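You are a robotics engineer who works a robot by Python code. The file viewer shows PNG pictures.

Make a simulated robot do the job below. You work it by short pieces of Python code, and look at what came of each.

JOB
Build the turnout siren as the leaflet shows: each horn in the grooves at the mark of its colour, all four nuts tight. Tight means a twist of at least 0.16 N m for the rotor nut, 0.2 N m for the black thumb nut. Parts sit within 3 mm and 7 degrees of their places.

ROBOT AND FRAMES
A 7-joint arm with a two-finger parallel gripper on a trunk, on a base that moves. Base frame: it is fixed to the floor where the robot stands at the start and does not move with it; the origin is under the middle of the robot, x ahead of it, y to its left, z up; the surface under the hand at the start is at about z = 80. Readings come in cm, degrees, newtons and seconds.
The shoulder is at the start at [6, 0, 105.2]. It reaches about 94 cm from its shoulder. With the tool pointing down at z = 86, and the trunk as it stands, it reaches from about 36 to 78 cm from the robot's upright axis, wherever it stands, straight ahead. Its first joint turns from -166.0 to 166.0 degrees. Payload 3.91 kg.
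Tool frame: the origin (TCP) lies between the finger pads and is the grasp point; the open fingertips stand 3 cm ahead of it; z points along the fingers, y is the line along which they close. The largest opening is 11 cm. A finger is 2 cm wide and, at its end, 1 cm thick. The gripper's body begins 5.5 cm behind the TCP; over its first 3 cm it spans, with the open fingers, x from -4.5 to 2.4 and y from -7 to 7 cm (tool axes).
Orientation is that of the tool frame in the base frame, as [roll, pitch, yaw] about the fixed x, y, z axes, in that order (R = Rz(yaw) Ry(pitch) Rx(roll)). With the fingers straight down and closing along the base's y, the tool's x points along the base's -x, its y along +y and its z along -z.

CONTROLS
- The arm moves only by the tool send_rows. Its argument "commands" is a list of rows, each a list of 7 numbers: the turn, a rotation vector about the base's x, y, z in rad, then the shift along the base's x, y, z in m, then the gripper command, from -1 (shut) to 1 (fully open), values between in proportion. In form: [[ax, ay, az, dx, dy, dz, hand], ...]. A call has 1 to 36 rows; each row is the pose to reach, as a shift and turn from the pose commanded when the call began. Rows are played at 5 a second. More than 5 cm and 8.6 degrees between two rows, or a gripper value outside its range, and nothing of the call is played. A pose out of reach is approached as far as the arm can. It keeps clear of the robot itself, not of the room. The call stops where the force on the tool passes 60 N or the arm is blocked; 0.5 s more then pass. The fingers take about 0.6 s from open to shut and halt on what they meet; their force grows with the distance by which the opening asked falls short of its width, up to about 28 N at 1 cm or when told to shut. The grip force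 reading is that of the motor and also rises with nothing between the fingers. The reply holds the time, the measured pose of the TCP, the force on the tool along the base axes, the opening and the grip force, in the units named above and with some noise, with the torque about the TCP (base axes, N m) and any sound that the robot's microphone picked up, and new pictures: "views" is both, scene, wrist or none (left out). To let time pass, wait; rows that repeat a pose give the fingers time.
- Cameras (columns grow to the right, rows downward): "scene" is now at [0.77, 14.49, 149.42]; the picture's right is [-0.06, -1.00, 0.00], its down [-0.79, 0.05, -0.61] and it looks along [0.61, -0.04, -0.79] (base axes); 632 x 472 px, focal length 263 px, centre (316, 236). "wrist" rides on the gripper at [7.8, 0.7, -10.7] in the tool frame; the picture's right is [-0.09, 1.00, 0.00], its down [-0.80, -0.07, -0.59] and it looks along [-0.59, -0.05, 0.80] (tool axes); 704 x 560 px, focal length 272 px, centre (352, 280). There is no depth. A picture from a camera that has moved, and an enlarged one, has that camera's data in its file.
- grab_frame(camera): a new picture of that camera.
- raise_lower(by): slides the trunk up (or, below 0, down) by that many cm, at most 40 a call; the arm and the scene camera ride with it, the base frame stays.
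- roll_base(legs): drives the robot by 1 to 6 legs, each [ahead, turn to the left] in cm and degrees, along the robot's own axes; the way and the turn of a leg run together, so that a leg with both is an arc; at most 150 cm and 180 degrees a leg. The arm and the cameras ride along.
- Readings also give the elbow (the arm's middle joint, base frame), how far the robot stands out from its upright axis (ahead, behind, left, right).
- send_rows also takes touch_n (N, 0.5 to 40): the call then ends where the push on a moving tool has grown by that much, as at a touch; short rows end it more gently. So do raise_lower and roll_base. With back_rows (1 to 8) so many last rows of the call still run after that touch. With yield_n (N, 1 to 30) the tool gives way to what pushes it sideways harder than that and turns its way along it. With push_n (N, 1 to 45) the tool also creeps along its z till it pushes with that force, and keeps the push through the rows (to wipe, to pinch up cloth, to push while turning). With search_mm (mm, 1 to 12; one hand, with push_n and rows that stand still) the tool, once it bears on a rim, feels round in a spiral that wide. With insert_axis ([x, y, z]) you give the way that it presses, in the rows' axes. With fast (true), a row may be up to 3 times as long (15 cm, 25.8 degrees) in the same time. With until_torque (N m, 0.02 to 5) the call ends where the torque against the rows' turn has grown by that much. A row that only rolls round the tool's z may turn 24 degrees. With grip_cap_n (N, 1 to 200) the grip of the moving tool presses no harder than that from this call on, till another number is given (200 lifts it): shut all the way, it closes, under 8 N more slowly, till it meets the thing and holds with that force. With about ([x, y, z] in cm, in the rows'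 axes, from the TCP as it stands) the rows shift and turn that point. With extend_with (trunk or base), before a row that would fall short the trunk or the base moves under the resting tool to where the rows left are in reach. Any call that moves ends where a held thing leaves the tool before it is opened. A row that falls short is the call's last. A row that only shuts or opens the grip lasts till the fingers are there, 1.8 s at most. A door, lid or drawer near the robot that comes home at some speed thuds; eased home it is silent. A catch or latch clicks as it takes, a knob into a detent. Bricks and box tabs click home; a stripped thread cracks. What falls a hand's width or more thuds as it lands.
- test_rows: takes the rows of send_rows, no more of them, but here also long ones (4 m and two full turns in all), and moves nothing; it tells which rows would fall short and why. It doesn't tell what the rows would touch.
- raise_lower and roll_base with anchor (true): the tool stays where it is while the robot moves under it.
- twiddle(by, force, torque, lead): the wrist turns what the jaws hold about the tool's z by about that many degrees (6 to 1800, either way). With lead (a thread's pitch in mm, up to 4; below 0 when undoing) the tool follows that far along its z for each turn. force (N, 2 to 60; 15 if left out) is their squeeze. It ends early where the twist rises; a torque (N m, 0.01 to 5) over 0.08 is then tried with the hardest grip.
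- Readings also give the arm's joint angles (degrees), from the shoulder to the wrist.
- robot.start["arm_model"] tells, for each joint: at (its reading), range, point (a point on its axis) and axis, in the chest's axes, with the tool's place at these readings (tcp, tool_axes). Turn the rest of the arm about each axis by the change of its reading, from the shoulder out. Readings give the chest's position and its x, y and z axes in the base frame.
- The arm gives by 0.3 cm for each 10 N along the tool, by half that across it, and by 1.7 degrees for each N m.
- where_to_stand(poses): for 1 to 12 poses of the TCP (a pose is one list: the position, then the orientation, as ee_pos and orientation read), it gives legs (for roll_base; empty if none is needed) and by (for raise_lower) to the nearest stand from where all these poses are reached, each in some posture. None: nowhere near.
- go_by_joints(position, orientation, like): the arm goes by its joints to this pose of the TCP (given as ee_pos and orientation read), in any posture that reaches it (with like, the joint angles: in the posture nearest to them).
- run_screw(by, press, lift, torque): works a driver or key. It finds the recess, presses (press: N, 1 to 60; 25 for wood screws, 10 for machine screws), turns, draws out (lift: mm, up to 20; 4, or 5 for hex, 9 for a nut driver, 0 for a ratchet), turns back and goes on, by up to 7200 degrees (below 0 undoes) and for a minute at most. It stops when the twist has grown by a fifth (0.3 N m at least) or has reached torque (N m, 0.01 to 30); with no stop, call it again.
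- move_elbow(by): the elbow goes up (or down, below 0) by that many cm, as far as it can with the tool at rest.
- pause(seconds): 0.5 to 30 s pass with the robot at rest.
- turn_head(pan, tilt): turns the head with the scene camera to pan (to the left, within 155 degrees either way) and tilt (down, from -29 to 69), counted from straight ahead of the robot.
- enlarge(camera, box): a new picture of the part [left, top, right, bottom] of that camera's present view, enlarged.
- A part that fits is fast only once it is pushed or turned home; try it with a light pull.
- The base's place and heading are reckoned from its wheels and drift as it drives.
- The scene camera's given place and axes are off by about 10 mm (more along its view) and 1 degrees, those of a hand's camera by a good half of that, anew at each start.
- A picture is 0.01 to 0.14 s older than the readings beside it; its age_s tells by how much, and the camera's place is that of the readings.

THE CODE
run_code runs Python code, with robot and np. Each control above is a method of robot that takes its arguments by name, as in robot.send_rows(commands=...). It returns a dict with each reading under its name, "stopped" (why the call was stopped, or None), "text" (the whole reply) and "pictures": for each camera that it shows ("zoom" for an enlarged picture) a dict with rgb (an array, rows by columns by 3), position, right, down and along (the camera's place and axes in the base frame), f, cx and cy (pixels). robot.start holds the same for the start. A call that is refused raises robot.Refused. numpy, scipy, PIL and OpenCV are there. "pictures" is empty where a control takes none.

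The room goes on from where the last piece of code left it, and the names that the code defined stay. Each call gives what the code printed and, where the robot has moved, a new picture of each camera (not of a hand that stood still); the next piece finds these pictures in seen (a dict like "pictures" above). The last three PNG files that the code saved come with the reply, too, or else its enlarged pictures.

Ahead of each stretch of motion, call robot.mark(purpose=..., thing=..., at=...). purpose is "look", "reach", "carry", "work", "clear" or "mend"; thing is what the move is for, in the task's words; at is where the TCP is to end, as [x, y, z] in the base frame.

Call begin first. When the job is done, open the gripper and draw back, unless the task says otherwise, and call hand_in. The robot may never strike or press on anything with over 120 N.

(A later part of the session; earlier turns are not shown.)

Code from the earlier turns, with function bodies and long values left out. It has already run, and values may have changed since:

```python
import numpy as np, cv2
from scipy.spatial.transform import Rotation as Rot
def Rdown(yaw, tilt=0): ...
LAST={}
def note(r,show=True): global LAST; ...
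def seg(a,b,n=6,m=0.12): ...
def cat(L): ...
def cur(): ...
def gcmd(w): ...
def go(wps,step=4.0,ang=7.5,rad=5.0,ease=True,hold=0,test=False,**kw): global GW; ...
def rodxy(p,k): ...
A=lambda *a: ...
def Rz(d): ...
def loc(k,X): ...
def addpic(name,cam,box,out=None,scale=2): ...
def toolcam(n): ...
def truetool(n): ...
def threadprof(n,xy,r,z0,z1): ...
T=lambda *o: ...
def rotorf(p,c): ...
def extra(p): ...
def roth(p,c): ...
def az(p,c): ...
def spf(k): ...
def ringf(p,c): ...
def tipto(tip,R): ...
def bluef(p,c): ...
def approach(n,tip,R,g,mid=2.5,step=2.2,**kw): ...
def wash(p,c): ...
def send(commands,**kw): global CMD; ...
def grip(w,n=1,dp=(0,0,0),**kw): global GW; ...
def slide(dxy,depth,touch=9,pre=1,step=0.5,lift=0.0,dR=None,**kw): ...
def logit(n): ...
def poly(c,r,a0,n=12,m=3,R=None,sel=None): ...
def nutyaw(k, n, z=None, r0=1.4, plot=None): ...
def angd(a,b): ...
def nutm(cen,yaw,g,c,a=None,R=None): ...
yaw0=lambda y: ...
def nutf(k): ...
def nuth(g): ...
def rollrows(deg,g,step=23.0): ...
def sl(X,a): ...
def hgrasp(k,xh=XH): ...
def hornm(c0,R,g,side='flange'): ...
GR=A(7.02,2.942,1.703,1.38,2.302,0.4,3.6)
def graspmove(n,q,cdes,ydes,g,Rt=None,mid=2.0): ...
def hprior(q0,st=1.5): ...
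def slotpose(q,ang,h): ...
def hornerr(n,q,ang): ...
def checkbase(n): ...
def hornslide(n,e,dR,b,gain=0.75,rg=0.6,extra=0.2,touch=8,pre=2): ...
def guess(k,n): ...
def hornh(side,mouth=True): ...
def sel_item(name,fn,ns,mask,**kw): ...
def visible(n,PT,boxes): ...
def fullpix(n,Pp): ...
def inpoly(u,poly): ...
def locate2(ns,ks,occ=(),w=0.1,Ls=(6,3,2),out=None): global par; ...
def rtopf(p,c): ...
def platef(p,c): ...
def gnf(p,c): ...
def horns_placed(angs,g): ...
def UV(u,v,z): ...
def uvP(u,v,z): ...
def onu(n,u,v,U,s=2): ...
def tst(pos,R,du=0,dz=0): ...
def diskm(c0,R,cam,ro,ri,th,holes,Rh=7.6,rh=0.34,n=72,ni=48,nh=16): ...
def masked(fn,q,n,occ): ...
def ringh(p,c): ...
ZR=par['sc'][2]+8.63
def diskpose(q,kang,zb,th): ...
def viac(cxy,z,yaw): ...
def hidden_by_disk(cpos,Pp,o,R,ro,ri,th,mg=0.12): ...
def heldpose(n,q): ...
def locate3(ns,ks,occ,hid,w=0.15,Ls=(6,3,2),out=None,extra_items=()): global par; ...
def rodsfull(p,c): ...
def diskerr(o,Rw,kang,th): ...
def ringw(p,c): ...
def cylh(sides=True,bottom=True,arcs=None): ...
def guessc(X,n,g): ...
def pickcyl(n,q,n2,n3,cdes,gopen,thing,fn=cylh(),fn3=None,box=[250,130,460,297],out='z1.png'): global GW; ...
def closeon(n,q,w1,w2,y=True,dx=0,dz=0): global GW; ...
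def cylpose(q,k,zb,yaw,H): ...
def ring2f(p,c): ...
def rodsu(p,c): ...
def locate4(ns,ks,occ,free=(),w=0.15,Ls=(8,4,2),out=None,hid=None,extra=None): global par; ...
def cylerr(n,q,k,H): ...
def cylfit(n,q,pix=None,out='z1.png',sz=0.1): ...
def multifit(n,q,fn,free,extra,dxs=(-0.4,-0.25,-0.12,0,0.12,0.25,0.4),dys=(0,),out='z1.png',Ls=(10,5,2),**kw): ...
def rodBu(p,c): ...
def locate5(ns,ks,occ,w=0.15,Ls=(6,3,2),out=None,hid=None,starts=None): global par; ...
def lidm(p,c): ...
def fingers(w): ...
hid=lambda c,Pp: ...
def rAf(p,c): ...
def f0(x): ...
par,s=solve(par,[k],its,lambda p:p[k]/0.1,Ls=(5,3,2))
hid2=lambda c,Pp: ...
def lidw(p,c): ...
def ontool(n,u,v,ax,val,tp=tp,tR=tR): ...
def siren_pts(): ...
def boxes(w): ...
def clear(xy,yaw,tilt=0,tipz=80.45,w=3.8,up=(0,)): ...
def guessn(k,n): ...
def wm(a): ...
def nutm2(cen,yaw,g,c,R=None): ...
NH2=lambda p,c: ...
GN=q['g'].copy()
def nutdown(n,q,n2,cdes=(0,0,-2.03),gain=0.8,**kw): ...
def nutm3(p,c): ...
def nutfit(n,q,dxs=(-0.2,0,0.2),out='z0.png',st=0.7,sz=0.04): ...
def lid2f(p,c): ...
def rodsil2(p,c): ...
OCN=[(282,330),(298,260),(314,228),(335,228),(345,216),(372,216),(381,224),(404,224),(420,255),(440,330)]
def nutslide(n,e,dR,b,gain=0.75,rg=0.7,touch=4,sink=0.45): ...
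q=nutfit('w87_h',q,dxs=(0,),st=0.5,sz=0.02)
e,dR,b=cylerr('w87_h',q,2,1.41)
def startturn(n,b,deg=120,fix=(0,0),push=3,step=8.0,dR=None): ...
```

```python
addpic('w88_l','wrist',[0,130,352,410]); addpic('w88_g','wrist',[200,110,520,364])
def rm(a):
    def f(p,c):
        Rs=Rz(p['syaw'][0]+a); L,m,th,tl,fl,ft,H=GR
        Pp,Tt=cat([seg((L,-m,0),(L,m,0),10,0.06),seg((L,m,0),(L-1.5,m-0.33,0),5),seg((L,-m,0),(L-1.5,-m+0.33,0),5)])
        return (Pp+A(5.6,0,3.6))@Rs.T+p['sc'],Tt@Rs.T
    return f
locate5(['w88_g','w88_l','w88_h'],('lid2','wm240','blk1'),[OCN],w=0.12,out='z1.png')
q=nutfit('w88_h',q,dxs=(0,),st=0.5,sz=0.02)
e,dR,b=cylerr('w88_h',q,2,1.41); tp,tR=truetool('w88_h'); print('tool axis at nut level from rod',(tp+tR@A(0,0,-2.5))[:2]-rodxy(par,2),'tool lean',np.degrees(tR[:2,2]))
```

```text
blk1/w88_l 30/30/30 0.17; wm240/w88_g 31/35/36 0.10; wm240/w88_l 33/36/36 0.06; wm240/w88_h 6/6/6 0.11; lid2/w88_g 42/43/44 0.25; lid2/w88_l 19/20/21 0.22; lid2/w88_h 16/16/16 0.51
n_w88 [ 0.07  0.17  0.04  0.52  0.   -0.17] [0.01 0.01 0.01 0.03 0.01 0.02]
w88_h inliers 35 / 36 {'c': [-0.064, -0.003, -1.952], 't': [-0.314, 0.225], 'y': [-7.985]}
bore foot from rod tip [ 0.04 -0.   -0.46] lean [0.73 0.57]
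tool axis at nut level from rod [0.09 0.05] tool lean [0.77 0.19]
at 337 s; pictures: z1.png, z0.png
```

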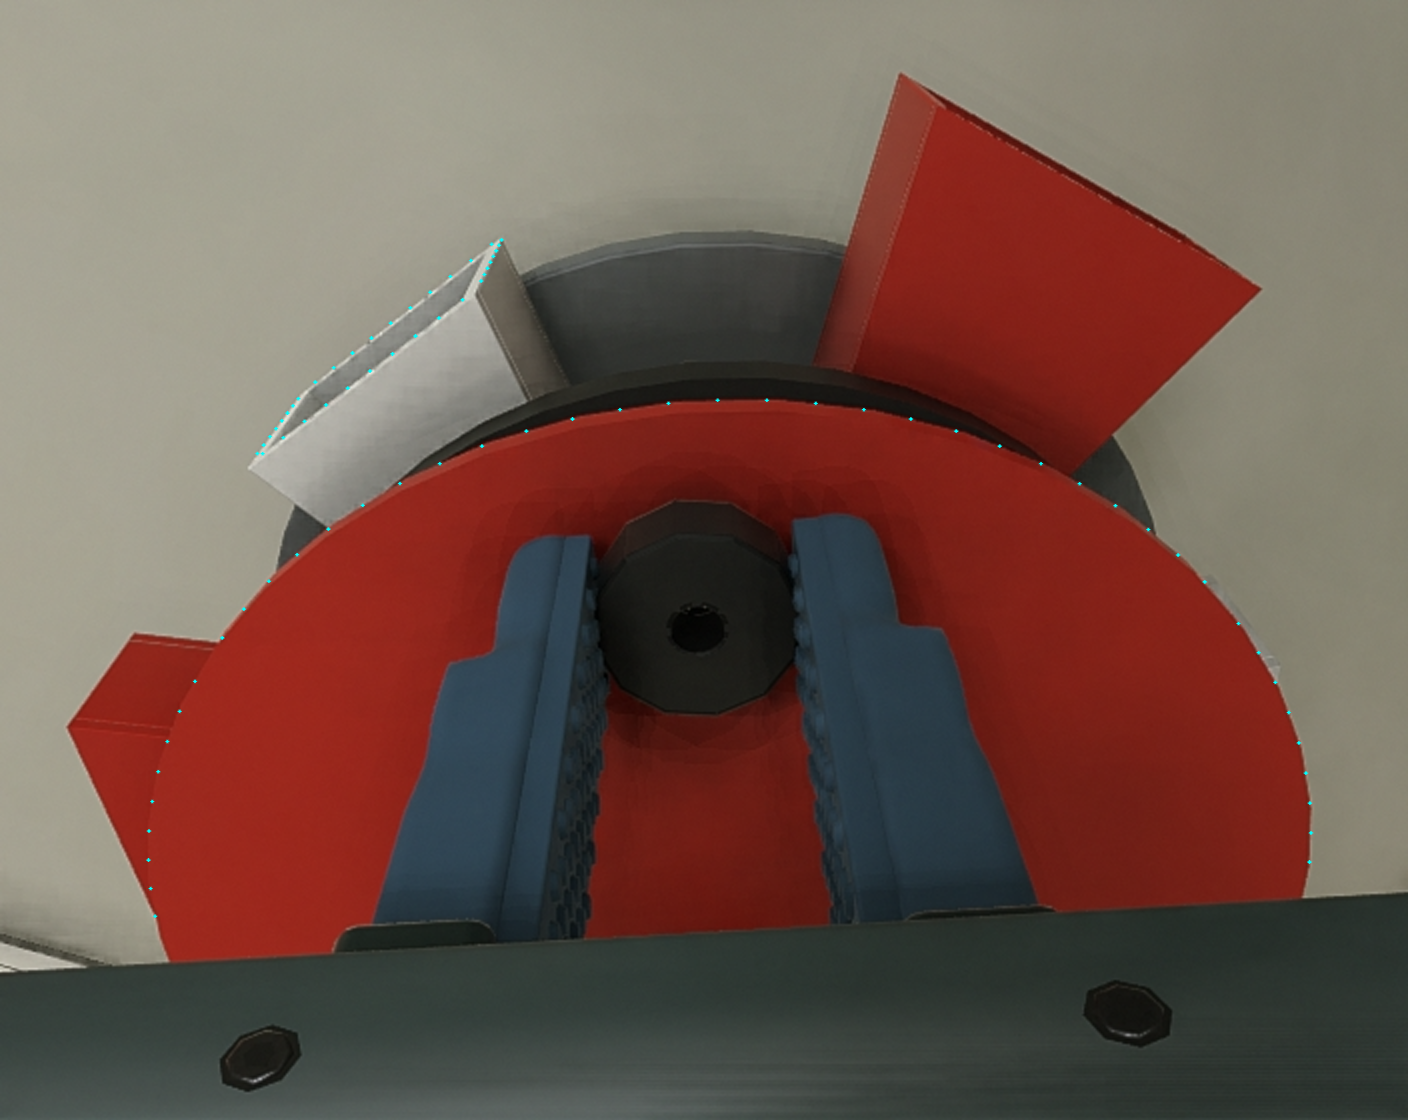

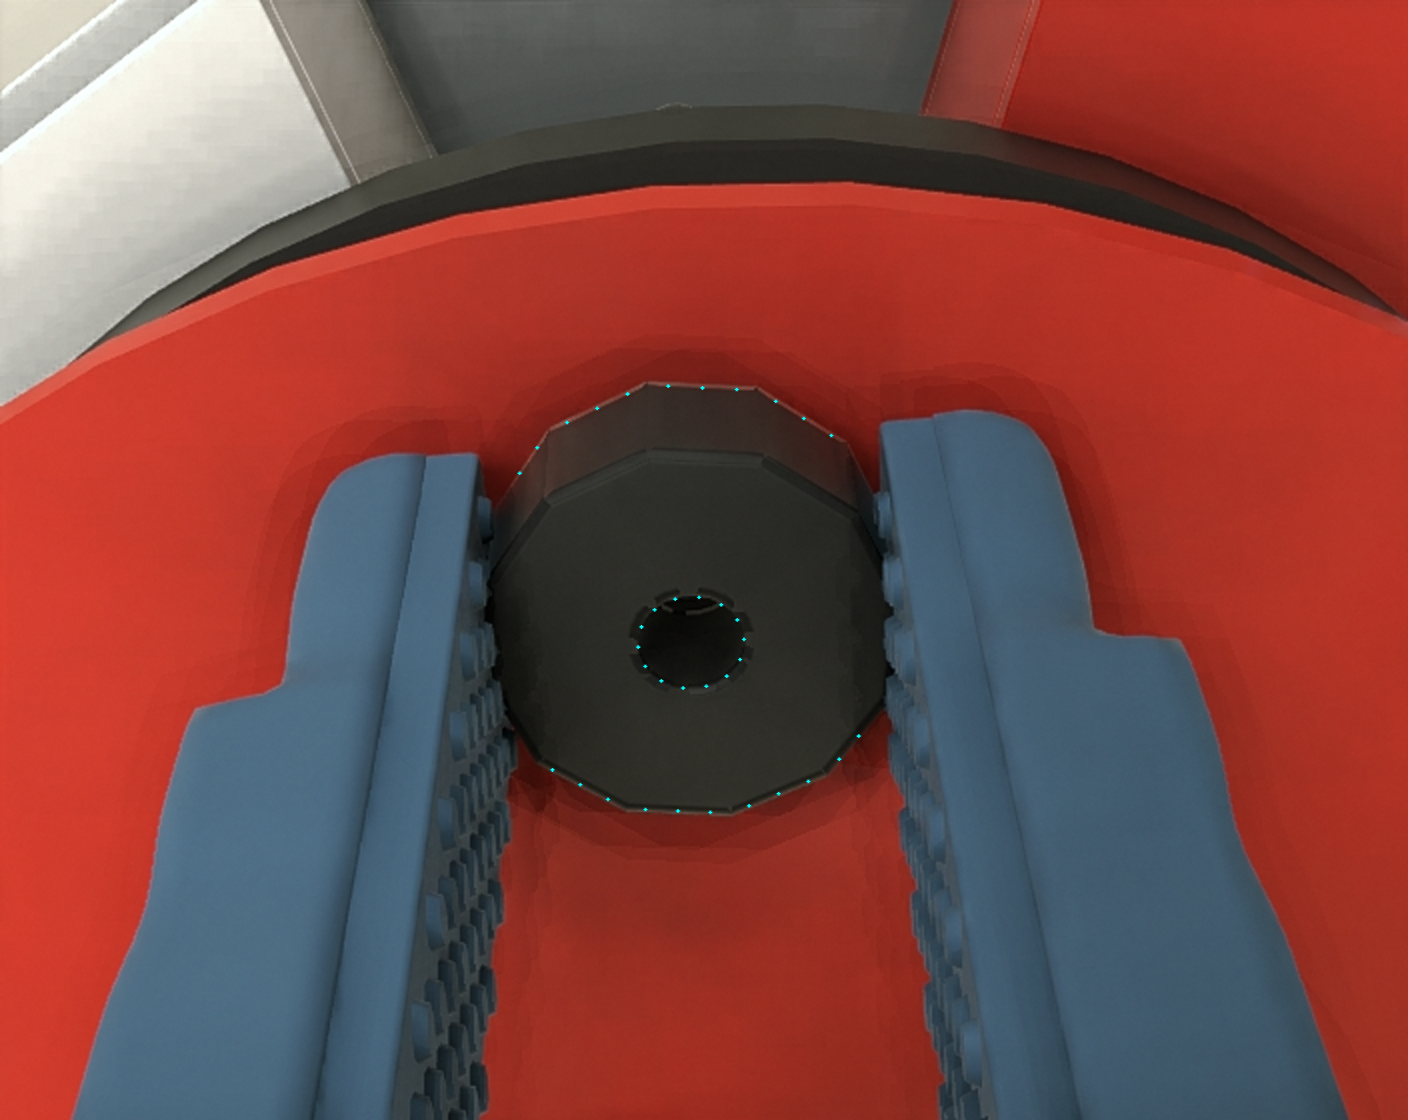

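```python
def recentre(dxy,lean=(0,0),g=-1,dz=0.0):
    rv=np.cross(A(*np.radians(lean),1),[0,0,1]); D=Rot.from_rotvec(rv).as_matrix(); a=A(0,0,-2.6); d=a-D@a+A(dxy[0],dxy[1],dz)
    return note(send([[*map(float,rv),*map(float,d/100),g]]*2))
robot.mark(purpose='work',thing='black thumb nut',at=[46.05,23.55,97.4])
recentre((-0.12,-0.02),(0.45,0.15))
r=robot.twiddle(by=1800,force=15,torque=0.28,lead=1.0); note(r); print(r['joint angles']); GW=r['opening']
addpic('w89_h','wrist',[280,180,440,307],out='z0.png')
```

```text
t 337.4 stopped: None pos [45.98, 23.49, 97.75] ori [179.8, 0.0, -140.1] F [-2.5, 2.2, 3.8] T [0.03, 0.17, 0.05] open 2.42 ff 27.7
   > joints allow a turn about the tool's z of: [200.0, -220.0]
t 403.1 stopped: None pos [46.09, 23.55, 97.34] ori [-179.8, 0.2, 39.2] F [0.0, 0.2, -0.3] T [0.01, 0.01, 0.0] open 3.82 ff 0.1
   > mean force: [0.12, -0.1, 0.13]
   > fingers rolled: 1260.0
   > strokes: 8
[-25.3, 10.0, -19.2, 139.7, 6.5, 31.3, 151.8]
at 403 s; pictures: scene, wrist, z0.png
```

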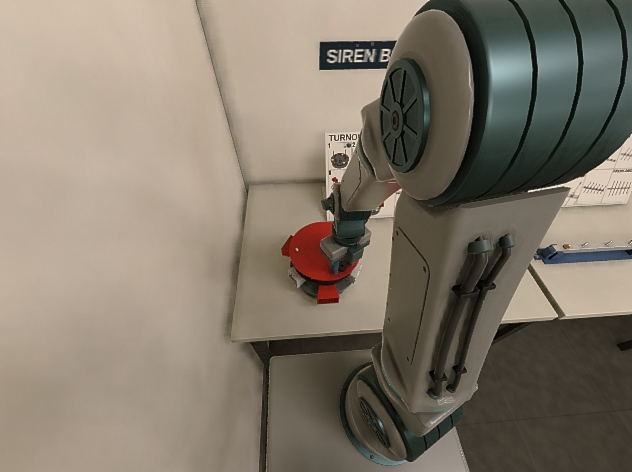

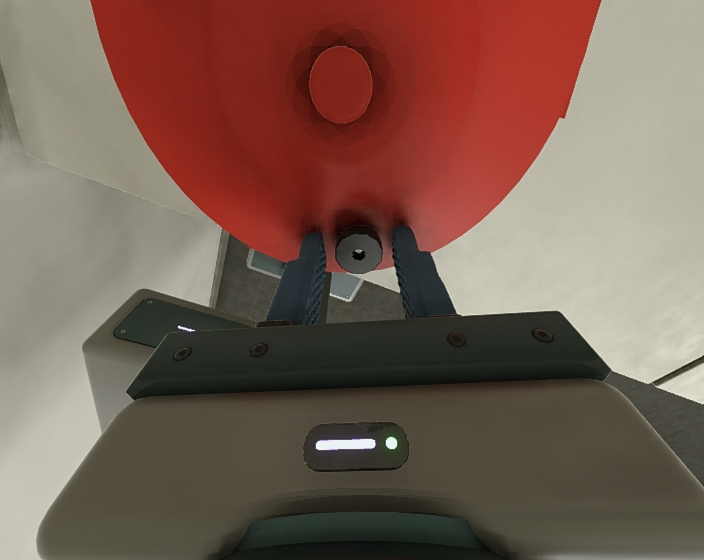

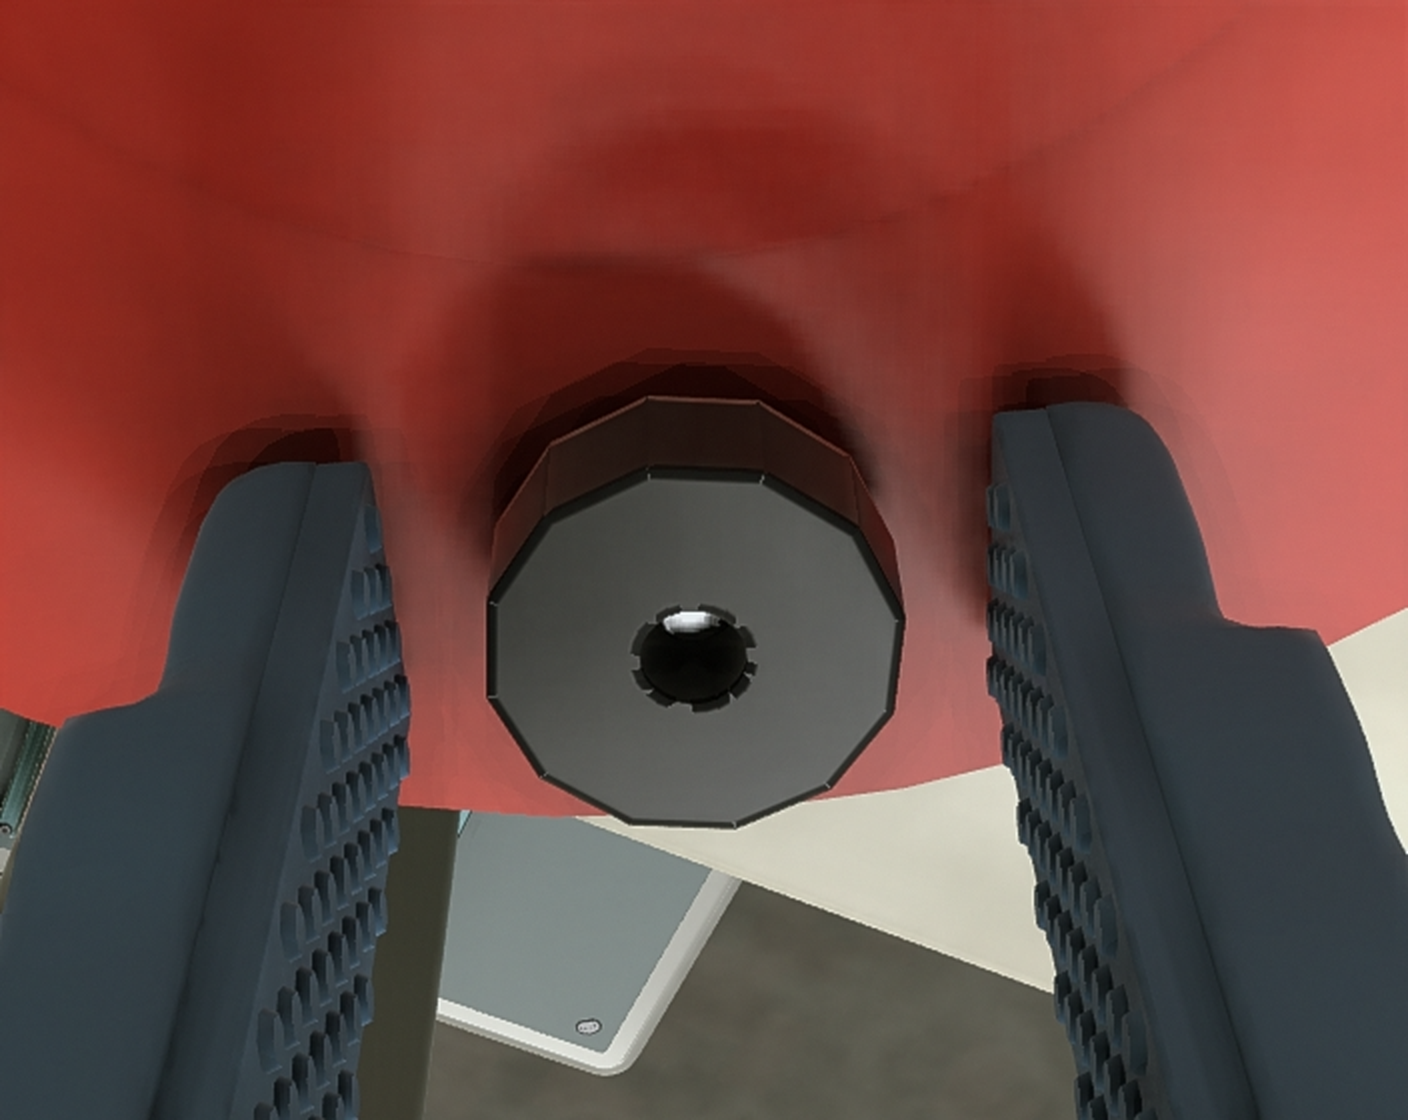

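```python
addpic('w89_g','wrist',[80,0,620,340])
locate5(['w89_g','w89_h'],('lid2',),[[(255,330),(280,255),(300,222),(420,218),(440,250),(465,330)]],w=0.1)
q0=dict(q); q0['t']=A(0,0); q0['c']=A(0,0,-1.95)
q=multifit('w89_h',q0,NH2,['c','y'],lambda p:A((p['c'][2]+1.95)/0.3),dxs=(0,0.1),gam=0.6,out='z0.png')
e,dR,b=cylerr('w89_h',q,2,1.41); print('gap to lid',b[2]-94.03)
tp,tR=truetool('w89_h'); print('tips z',(tp+tR@A(0,0,-3))[2],'lean',np.degrees(tR[:2,2]))
```

```text
lid2/w89_g 36/38/39 0.17
n_w89 [ 0.02 -0.01 -0.06  0.02  0.01  0.01] [0.03 0.03 0.02 0.09 0.1  0.1 ]
w89_h inliers 41 / 50 {'c': [-0.074, 0.009, -1.757], 'y': [-7.835]}
bore foot from rod tip [ 0.05  0.05 -0.73] lean [0.29 0.12]
gap to lid 0.07686644795509778
tips z 94.27439425930433 lean [0.29 0.12]
at 403 s; pictures: z0.png
```

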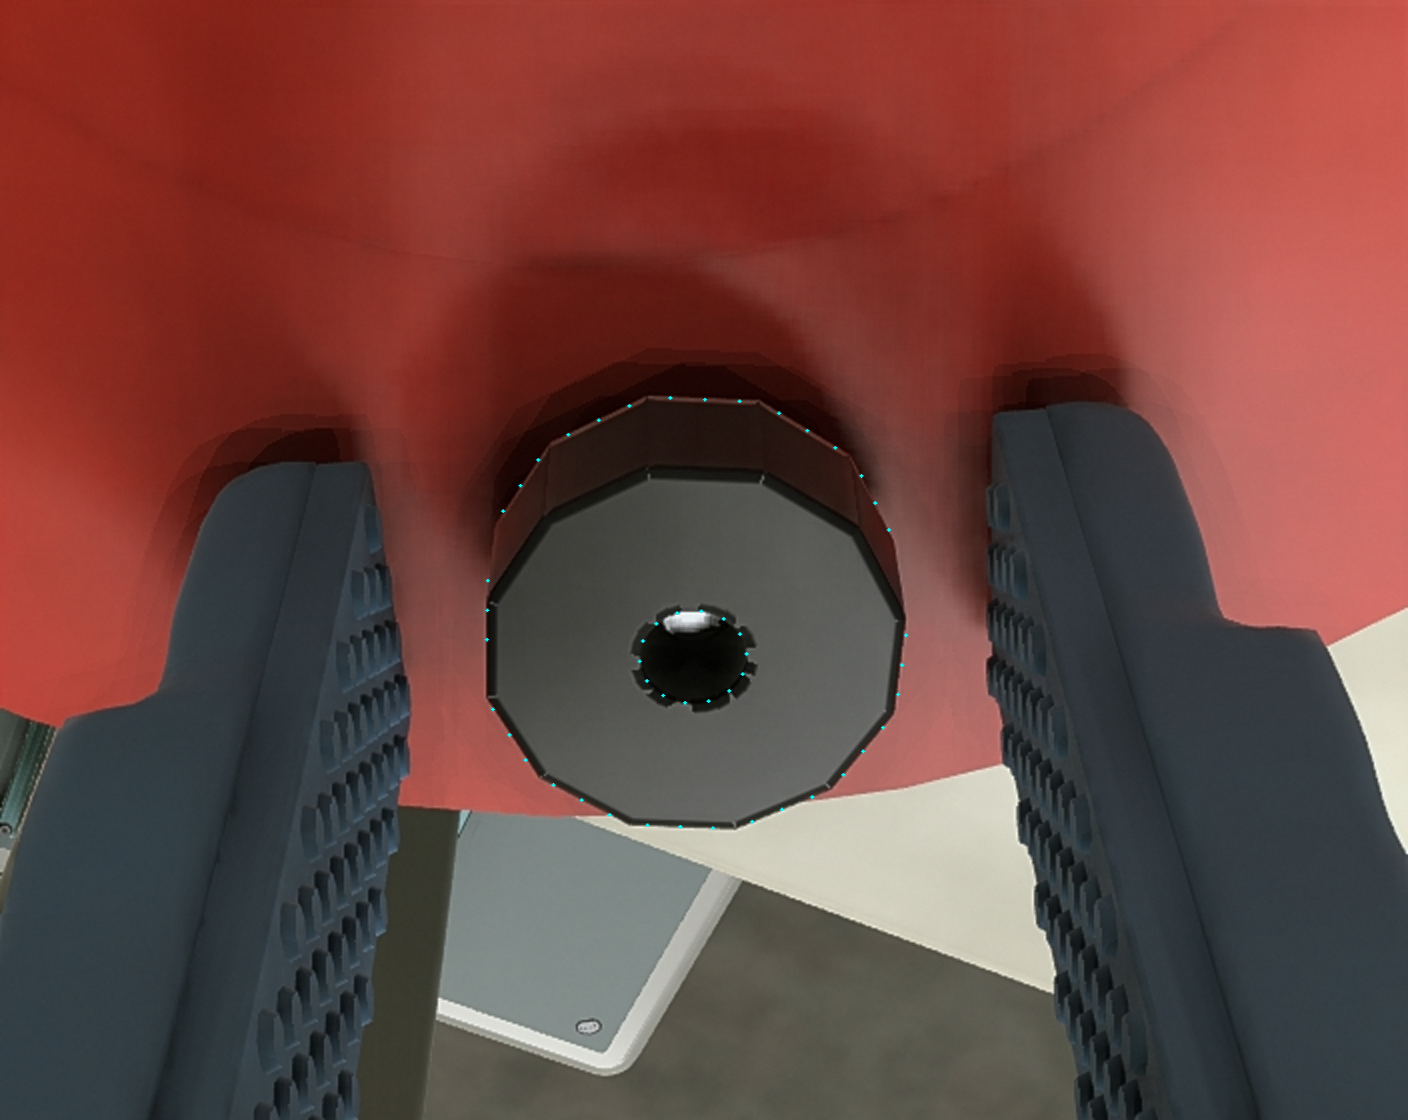

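```python
def windback(deg,g,dz=0.0,dxy=(0,0),step=23.0):
    global GW
    n=int(np.ceil((abs(deg)-7)/step))+1; w=np.ones(n); w[0]=0.75; w[-1]=0.45; a=np.r_[np.sign(deg)*7,np.sign(deg)*7+np.cumsum(w)/w.sum()*(deg-np.sign(deg)*7)]
    r=send([[0,0,float(np.radians(x)),float(dxy[0])/100,float(dxy[1])/100,float(dz)/100,gcmd(g)] for x in a]); GW=g; note(r); print(r['joint angles']); return r
windback(240,3.4,dz=0.18)
r=robot.twiddle(by=900,force=15,torque=0.28,lead=1.0); note(r); print(r['joint angles']); GW=r['opening']
addpic('w90_h','wrist',[280,180,440,307],out='z0.png'); addpic('w90_g','wrist',[0,0,704,340])
```

```text
t 406.3 stopped: None pos [46.07, 23.45, 97.51] ori [-179.7, 0.5, -80.7] F [-0.7, -0.3, -0.6] T [-0.01, 0.01, -0.03] open 3.33 ff 0.0
   > joints allow a turn about the tool's z of: [320.0, -160.0]
[8.8, 9.3, 16.9, 140.0, -4.6, 30.7, -77.2]
t 448.4 stopped: the twist at the wrist rose to the torque asked for pos [46.01, 23.48, 97.48] ori [180.0, 0.2, 135.1] F [0.1, -0.5, 0.2] T [0.01, 0.02, -0.01] open 4.12 ff 0.1
   > mean force: [-0.04, -0.19, 0.14]
   > fingers rolled: 504.0
   > strokes: 5
   > stopped: the twist at the wrist rose to the torque asked for
[-41.6, 10.9, -36.4, 139.9, 12.1, 31.7, 50.5]
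at 448 s; pictures: scene, wrist, z0.png
```

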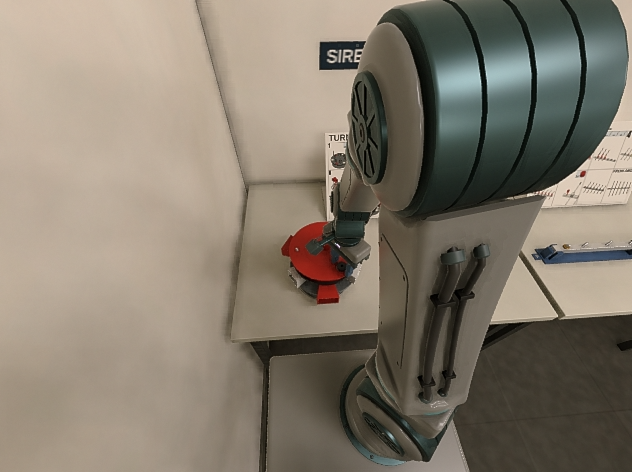

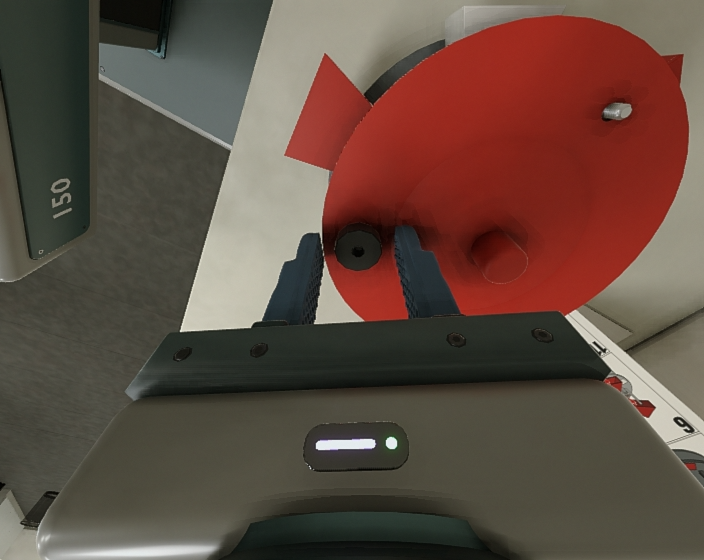

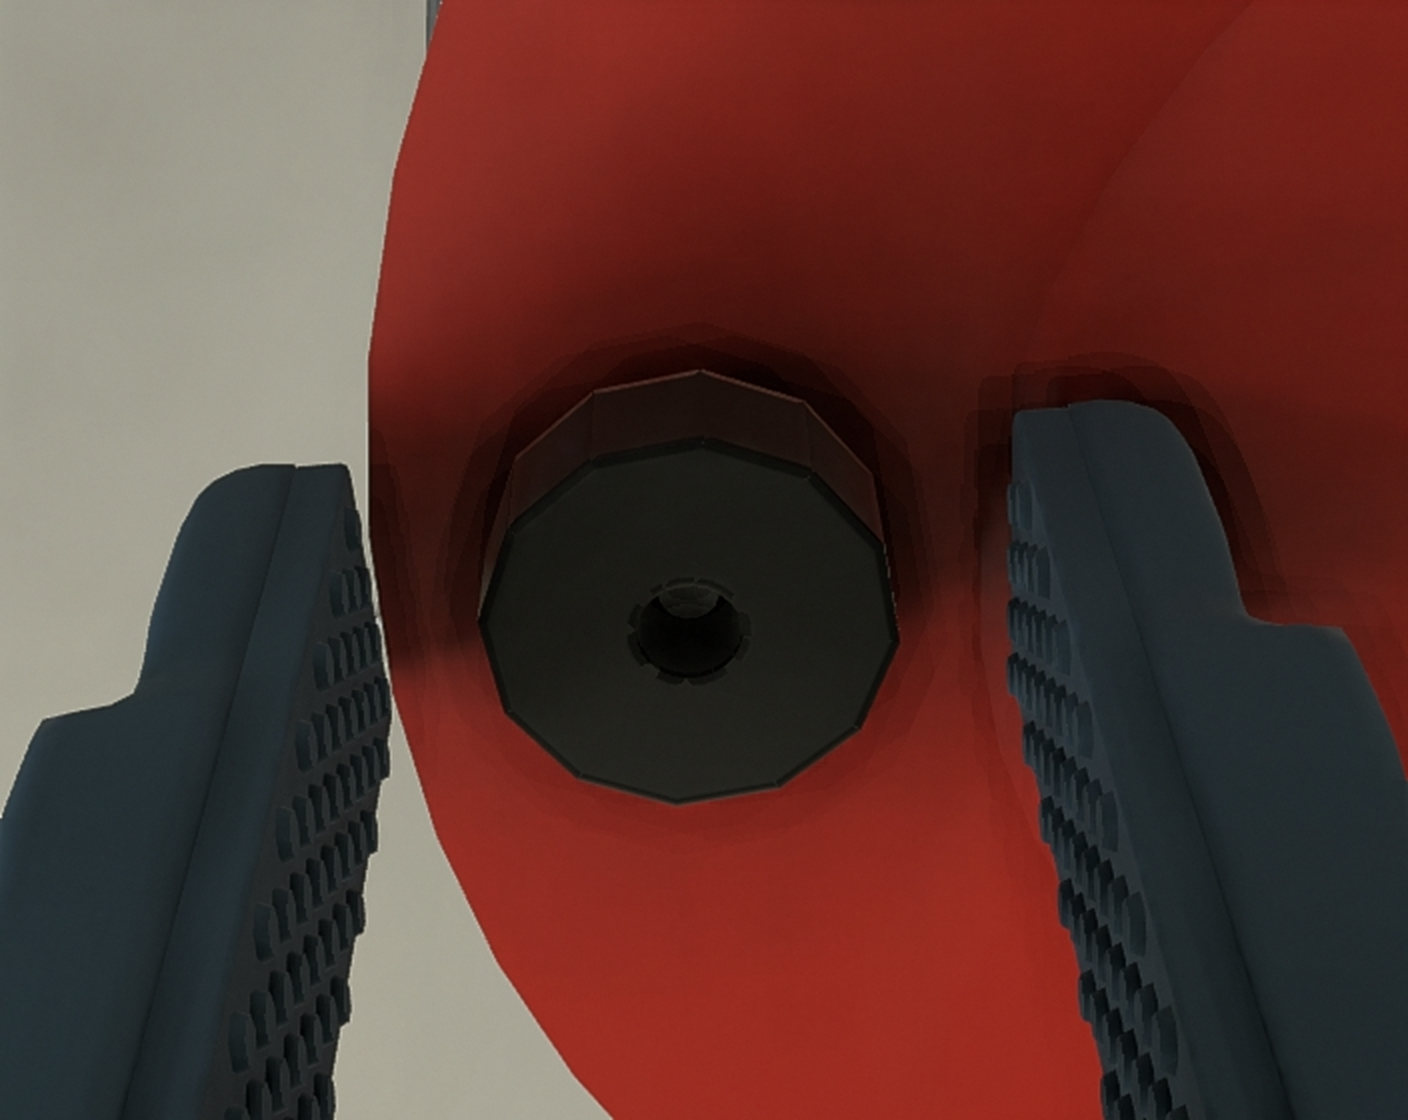

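```python
addpic('w90_g','wrist',[280,0,704,337])
locate5(['w90_g','w90_h'],('lid2','rtop','rods2'),[[(250,330),(280,255),(298,226),(420,218),(442,250),(470,330)]],w=0.1)
q0=dict(q); q0['t']=A(0,0); q0['c']=A(-0.05,0,-2.05); q0['y']=A(-16)
q=multifit('w90_h',q0,NH2,['c','y'],lambda p:A((p['c'][2]+2.05)/0.3),dxs=(0,0.1),gam=0.6,out='z0.png')
e,dR,b=cylerr('w90_h',q,2,1.41); print('gap to lid',b[2]-94.03)
assert abs(b[2]-94.03)<0.15
p,R=cur()
robot.mark(purpose='clear',thing='black thumb nut',at=[float(p[0]),float(p[1]),float(p[2]+3.5)])
Rn=Rdown(par['blk1'][2]+30); fin=A(*par['blk1'][:2],83.45)
go([(p+A(0,0,3.8),R,4.0,1.2),(A(62,8,99.0),Rdown(5),3.9,6.0),(fin+A(-1.2,0,8),Rn,3.9,3.0),(fin+A(0,0,2.7),Rn,3.9)],step=3.8,test=True)
robot.mark(purpose='reach',thing='black thumb nut',at=[float(x) for x in fin])
go([(p+A(0,0,3.8),R,4.0,1.2),(A(62,8,99.0),Rdown(5),3.9,6.0),(fin+A(-1.2,0,8),Rn,3.9,3.0),(fin+A(0,0,2.7),Rn,3.9)],step=3.8)
addpic('w91_h','wrist',[280,160,440,287])
q0=guessn('blk1','w91_h'); q0['g']=GN; print(q0)
q=multifit('w91_h',q0,NH2,['c','y'],lambda p:A((p['c'][2]-q0['c'][2])/0.2),dxs=(-0.15,0,0.15),dys=(-0.15,0,0.15),gam=0.6)
```

```text
rtop/w90_g 5/10/10 1.03; lid2/w90_g 54/57/57 0.24; lid2/w90_h 4/4/4 0.29; rods2/w90_g 8/8/8 0.45
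n_w90 [ 0.13 -0.08 -0.07  0.06  0.04 -0.01] [0.02 0.02 0.02 0.05 0.06 0.08]
w90_h inliers 39 / 50 {'c': [-0.096, -0.011, -2.057], 'y': [-22.816]}
bore foot from rod tip [ 0.01  0.04 -0.83] lean [-0.29  0.  ]
gap to lid -0.019202136322945762
16 rows: every row is in reach
t 452.0 stopped: None pos [75.86, -2.62, 86.29] ori [-179.9, 0.2, -142.8] F [0.7, -0.5, 0.3] T [0.0, 0.01, 0.0] open 4.03 ff 0.2
   > joints allow a turn about the tool's z of: [260.0, -150.0]
   at [75.97 -2.55 86.28] err [ 0.33 -0.01  0.13] rot err [ 0.19 -0.23 -0.05] j [16.8, 56.2, -15.3, 77.6, 17.2, 48.3, -64.0] rows 16
{'c': array([-0.28,  0.2 , -4.87]), 't': array([-0.01,  0.3 ]), 'y': array([0.05]), 'g': array([0.33, 1.31, 0.93, 0.03])}
w91_h inliers 50 / 50 {'c': [-0.275, 0.125, -4.846], 'y': [0.225]}
at 452 s; pictures: scene, wrist, z0.png, z1.png
```

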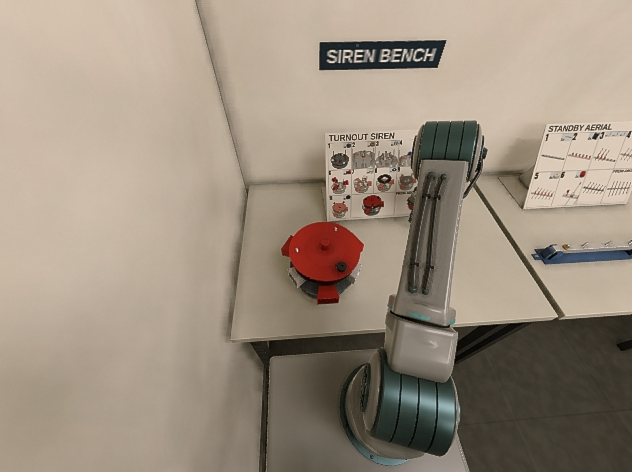

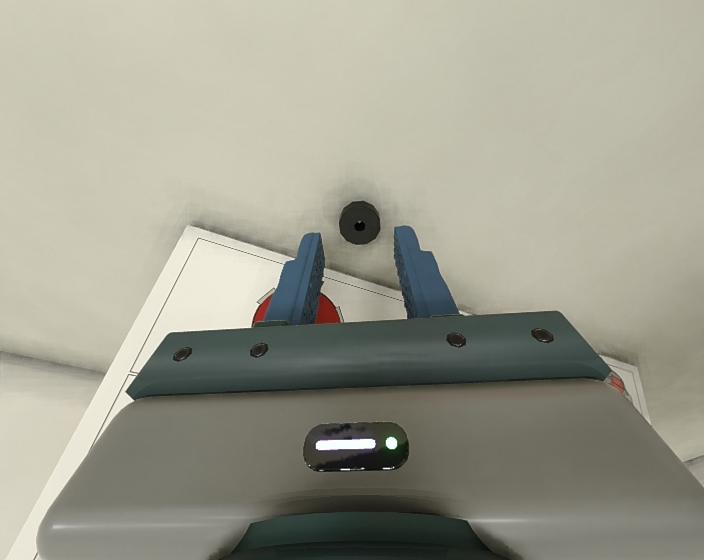

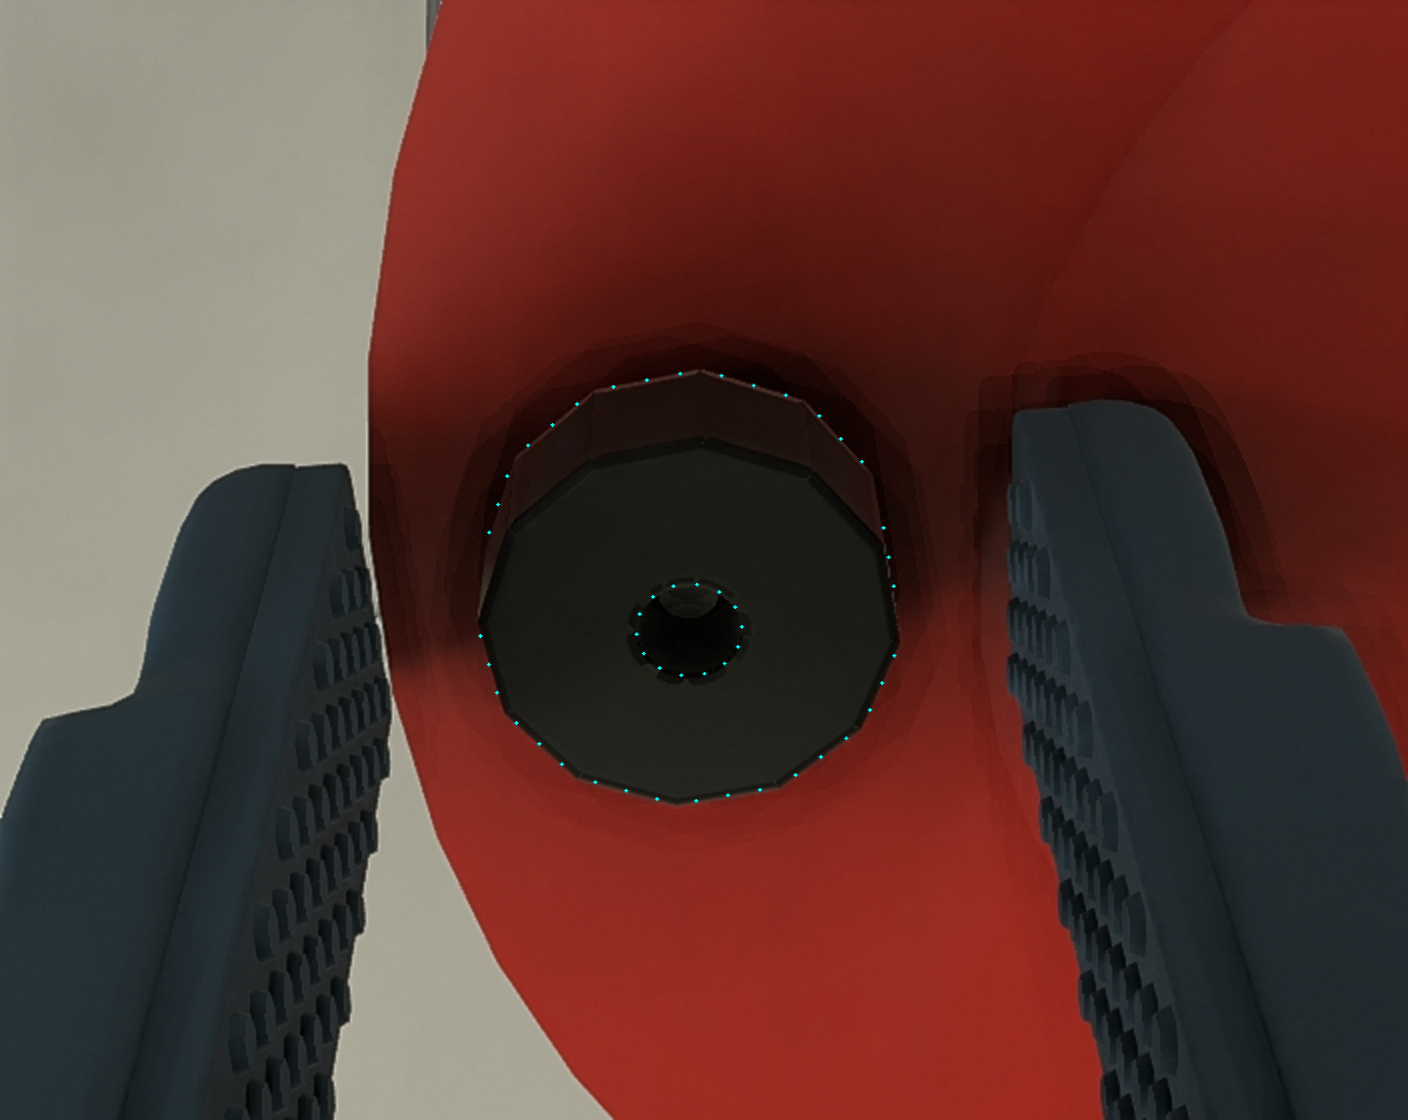

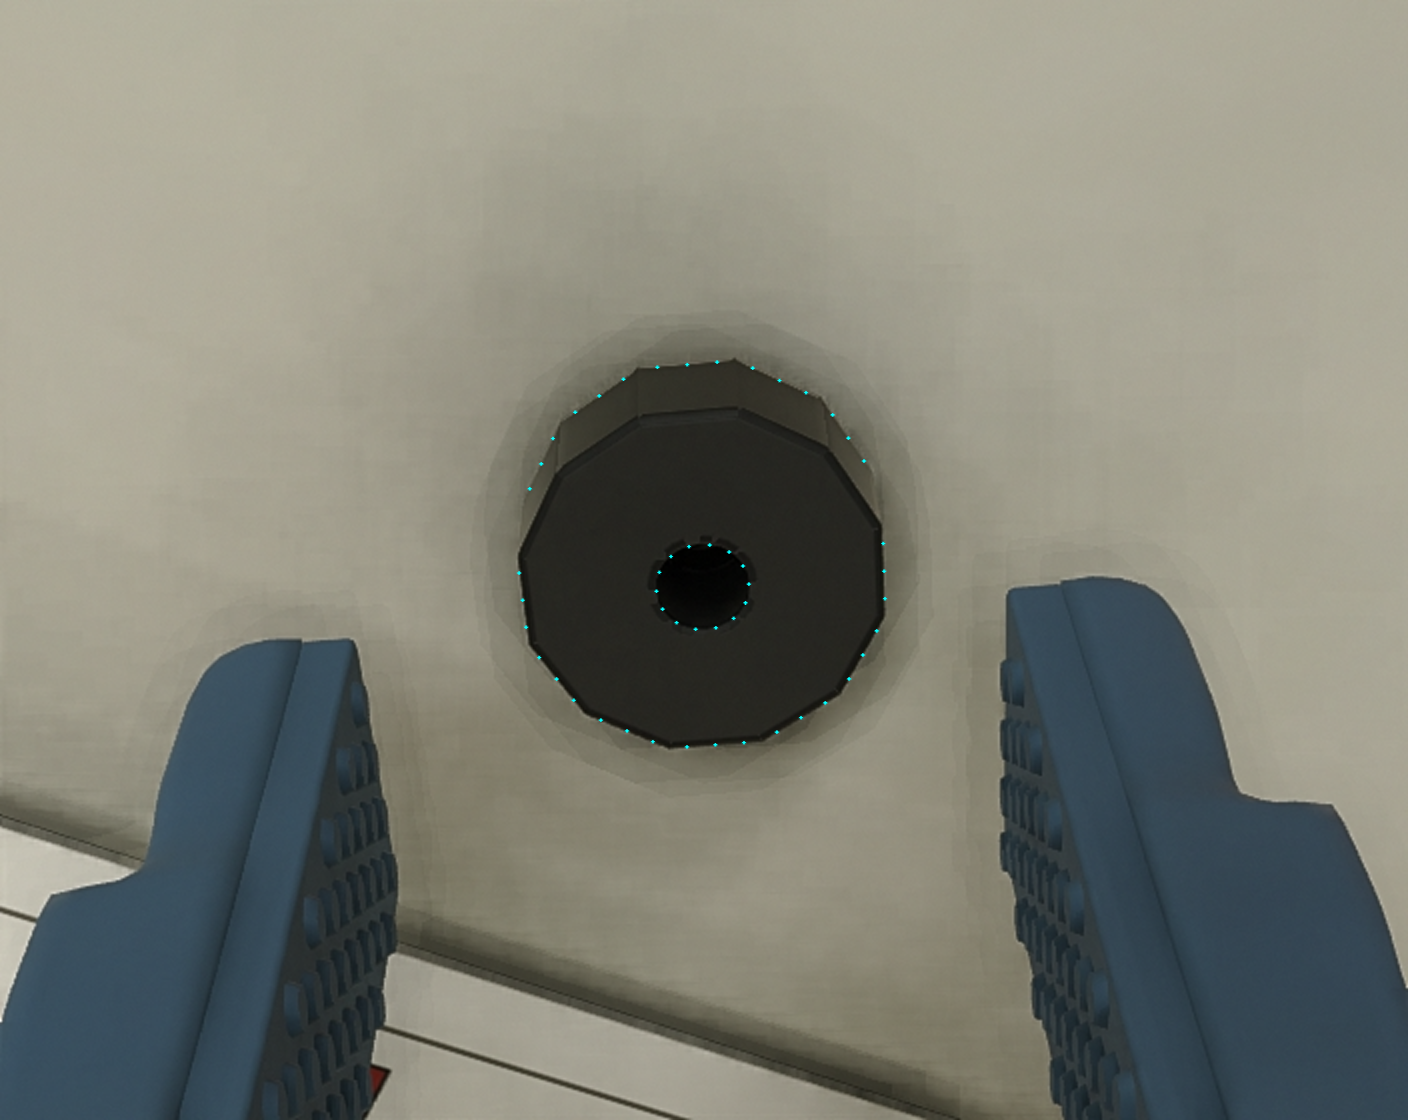

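```python
q=nutdown('w91_h',q,'w92_h',cdes=(0,0,-2.08),gain=0.6)
assert q['fit'][0]>0.8 and abs(q['c'][1])<0.35
closeon('w92_h',q,3.2,2.9,dx=0.8*q['c'][0],dz=0.6*(q['c'][2]+2.08))
addpic('w93_h','wrist',[280,180,440,307]); q['c']=A(0,0,0.4*q['c'][2]-0.6*2.08)
q=nutfit('w93_h',q,sz=0.1)
assert q['fit'][0]>0.75 and 2.3<LAST['opening']<2.7
p,R=cur(); q1=dict(q); q1['t']=A(0,0); ph,Rh_=cylpose(q1,0,ZR+0.7,160,1.41)
robot.mark(purpose='carry',thing='black thumb nut',at=[float(x) for x in cylpose(q1,0,ZR-0.3,160,1.41)[0]])
go([(p+A(-1,0,6),Rdown(42),0,3),(A(65,9,100.5),Rdown(105),0,6),(ph+A(0,0,2.0),Rh_,0,1.8),(ph,Rh_,0)],step=3.6,ang=7.9)
addpic('w94_h','wrist',[280,180,440,307]); addpic('w94_g','wrist',[130,110,580,468],out='z2.png')
```

```text
t 453.3 stopped: None pos [75.45, -2.54, 83.45] ori [-179.9, 0.2, -142.8] F [0.1, -0.8, -0.2] T [-0.01, 0.02, -0.01] open 3.68 ff 0.1
   > joints allow a turn about the tool's z of: [260.0, -150.0]
   at [75.58 -2.51 83.4 ] err [-0.22  0.08 -0.11] rot err [ 0.09  0.11 -0.09] j [17.3, 58.5, -14.4, 78.2, 17.5, 45.3, -64.3] rows 4
w92_h inliers 47 / 50 {'c': [0.005, -0.146, -1.986], 'y': [0.246]}
t 453.9 stopped: None pos [75.48, -2.59, 83.46] ori [-179.9, 0.2, -142.8] F [0.8, 0.5, 0.5] T [0.03, 0.0, -0.03] open 2.47 ff 27.6
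   > mean force: [0.03, 0.17, 0.06]
   > joints allow a turn about the tool's z of: [260.0, -150.0]
w93_h inliers 36 / 36 {'c': [0.037, -0.001, -1.979], 't': [-0.609, 0.092], 'y': [-1.181]}
t 458.4 stopped: None pos [58.97, 25.85, 99.04] ori [-179.7, -0.4, -20.1] F [0.4, -0.4, 0.0] T [-0.03, 0.01, -0.01] open 2.42 ff 27.9
   > joints allow a turn about the tool's z of: [360.0, -80.0]
   at [58.79 25.91 99.01] err [-0.27  0.01  0.08] rot err [-0.05 -0.26 -0.02] j [5.7, 22.3, 13.1, 116.1, -7.5, 41.9, -137.6] rows 20
at 458 s; pictures: scene, wrist, z0.png, z2.png
```

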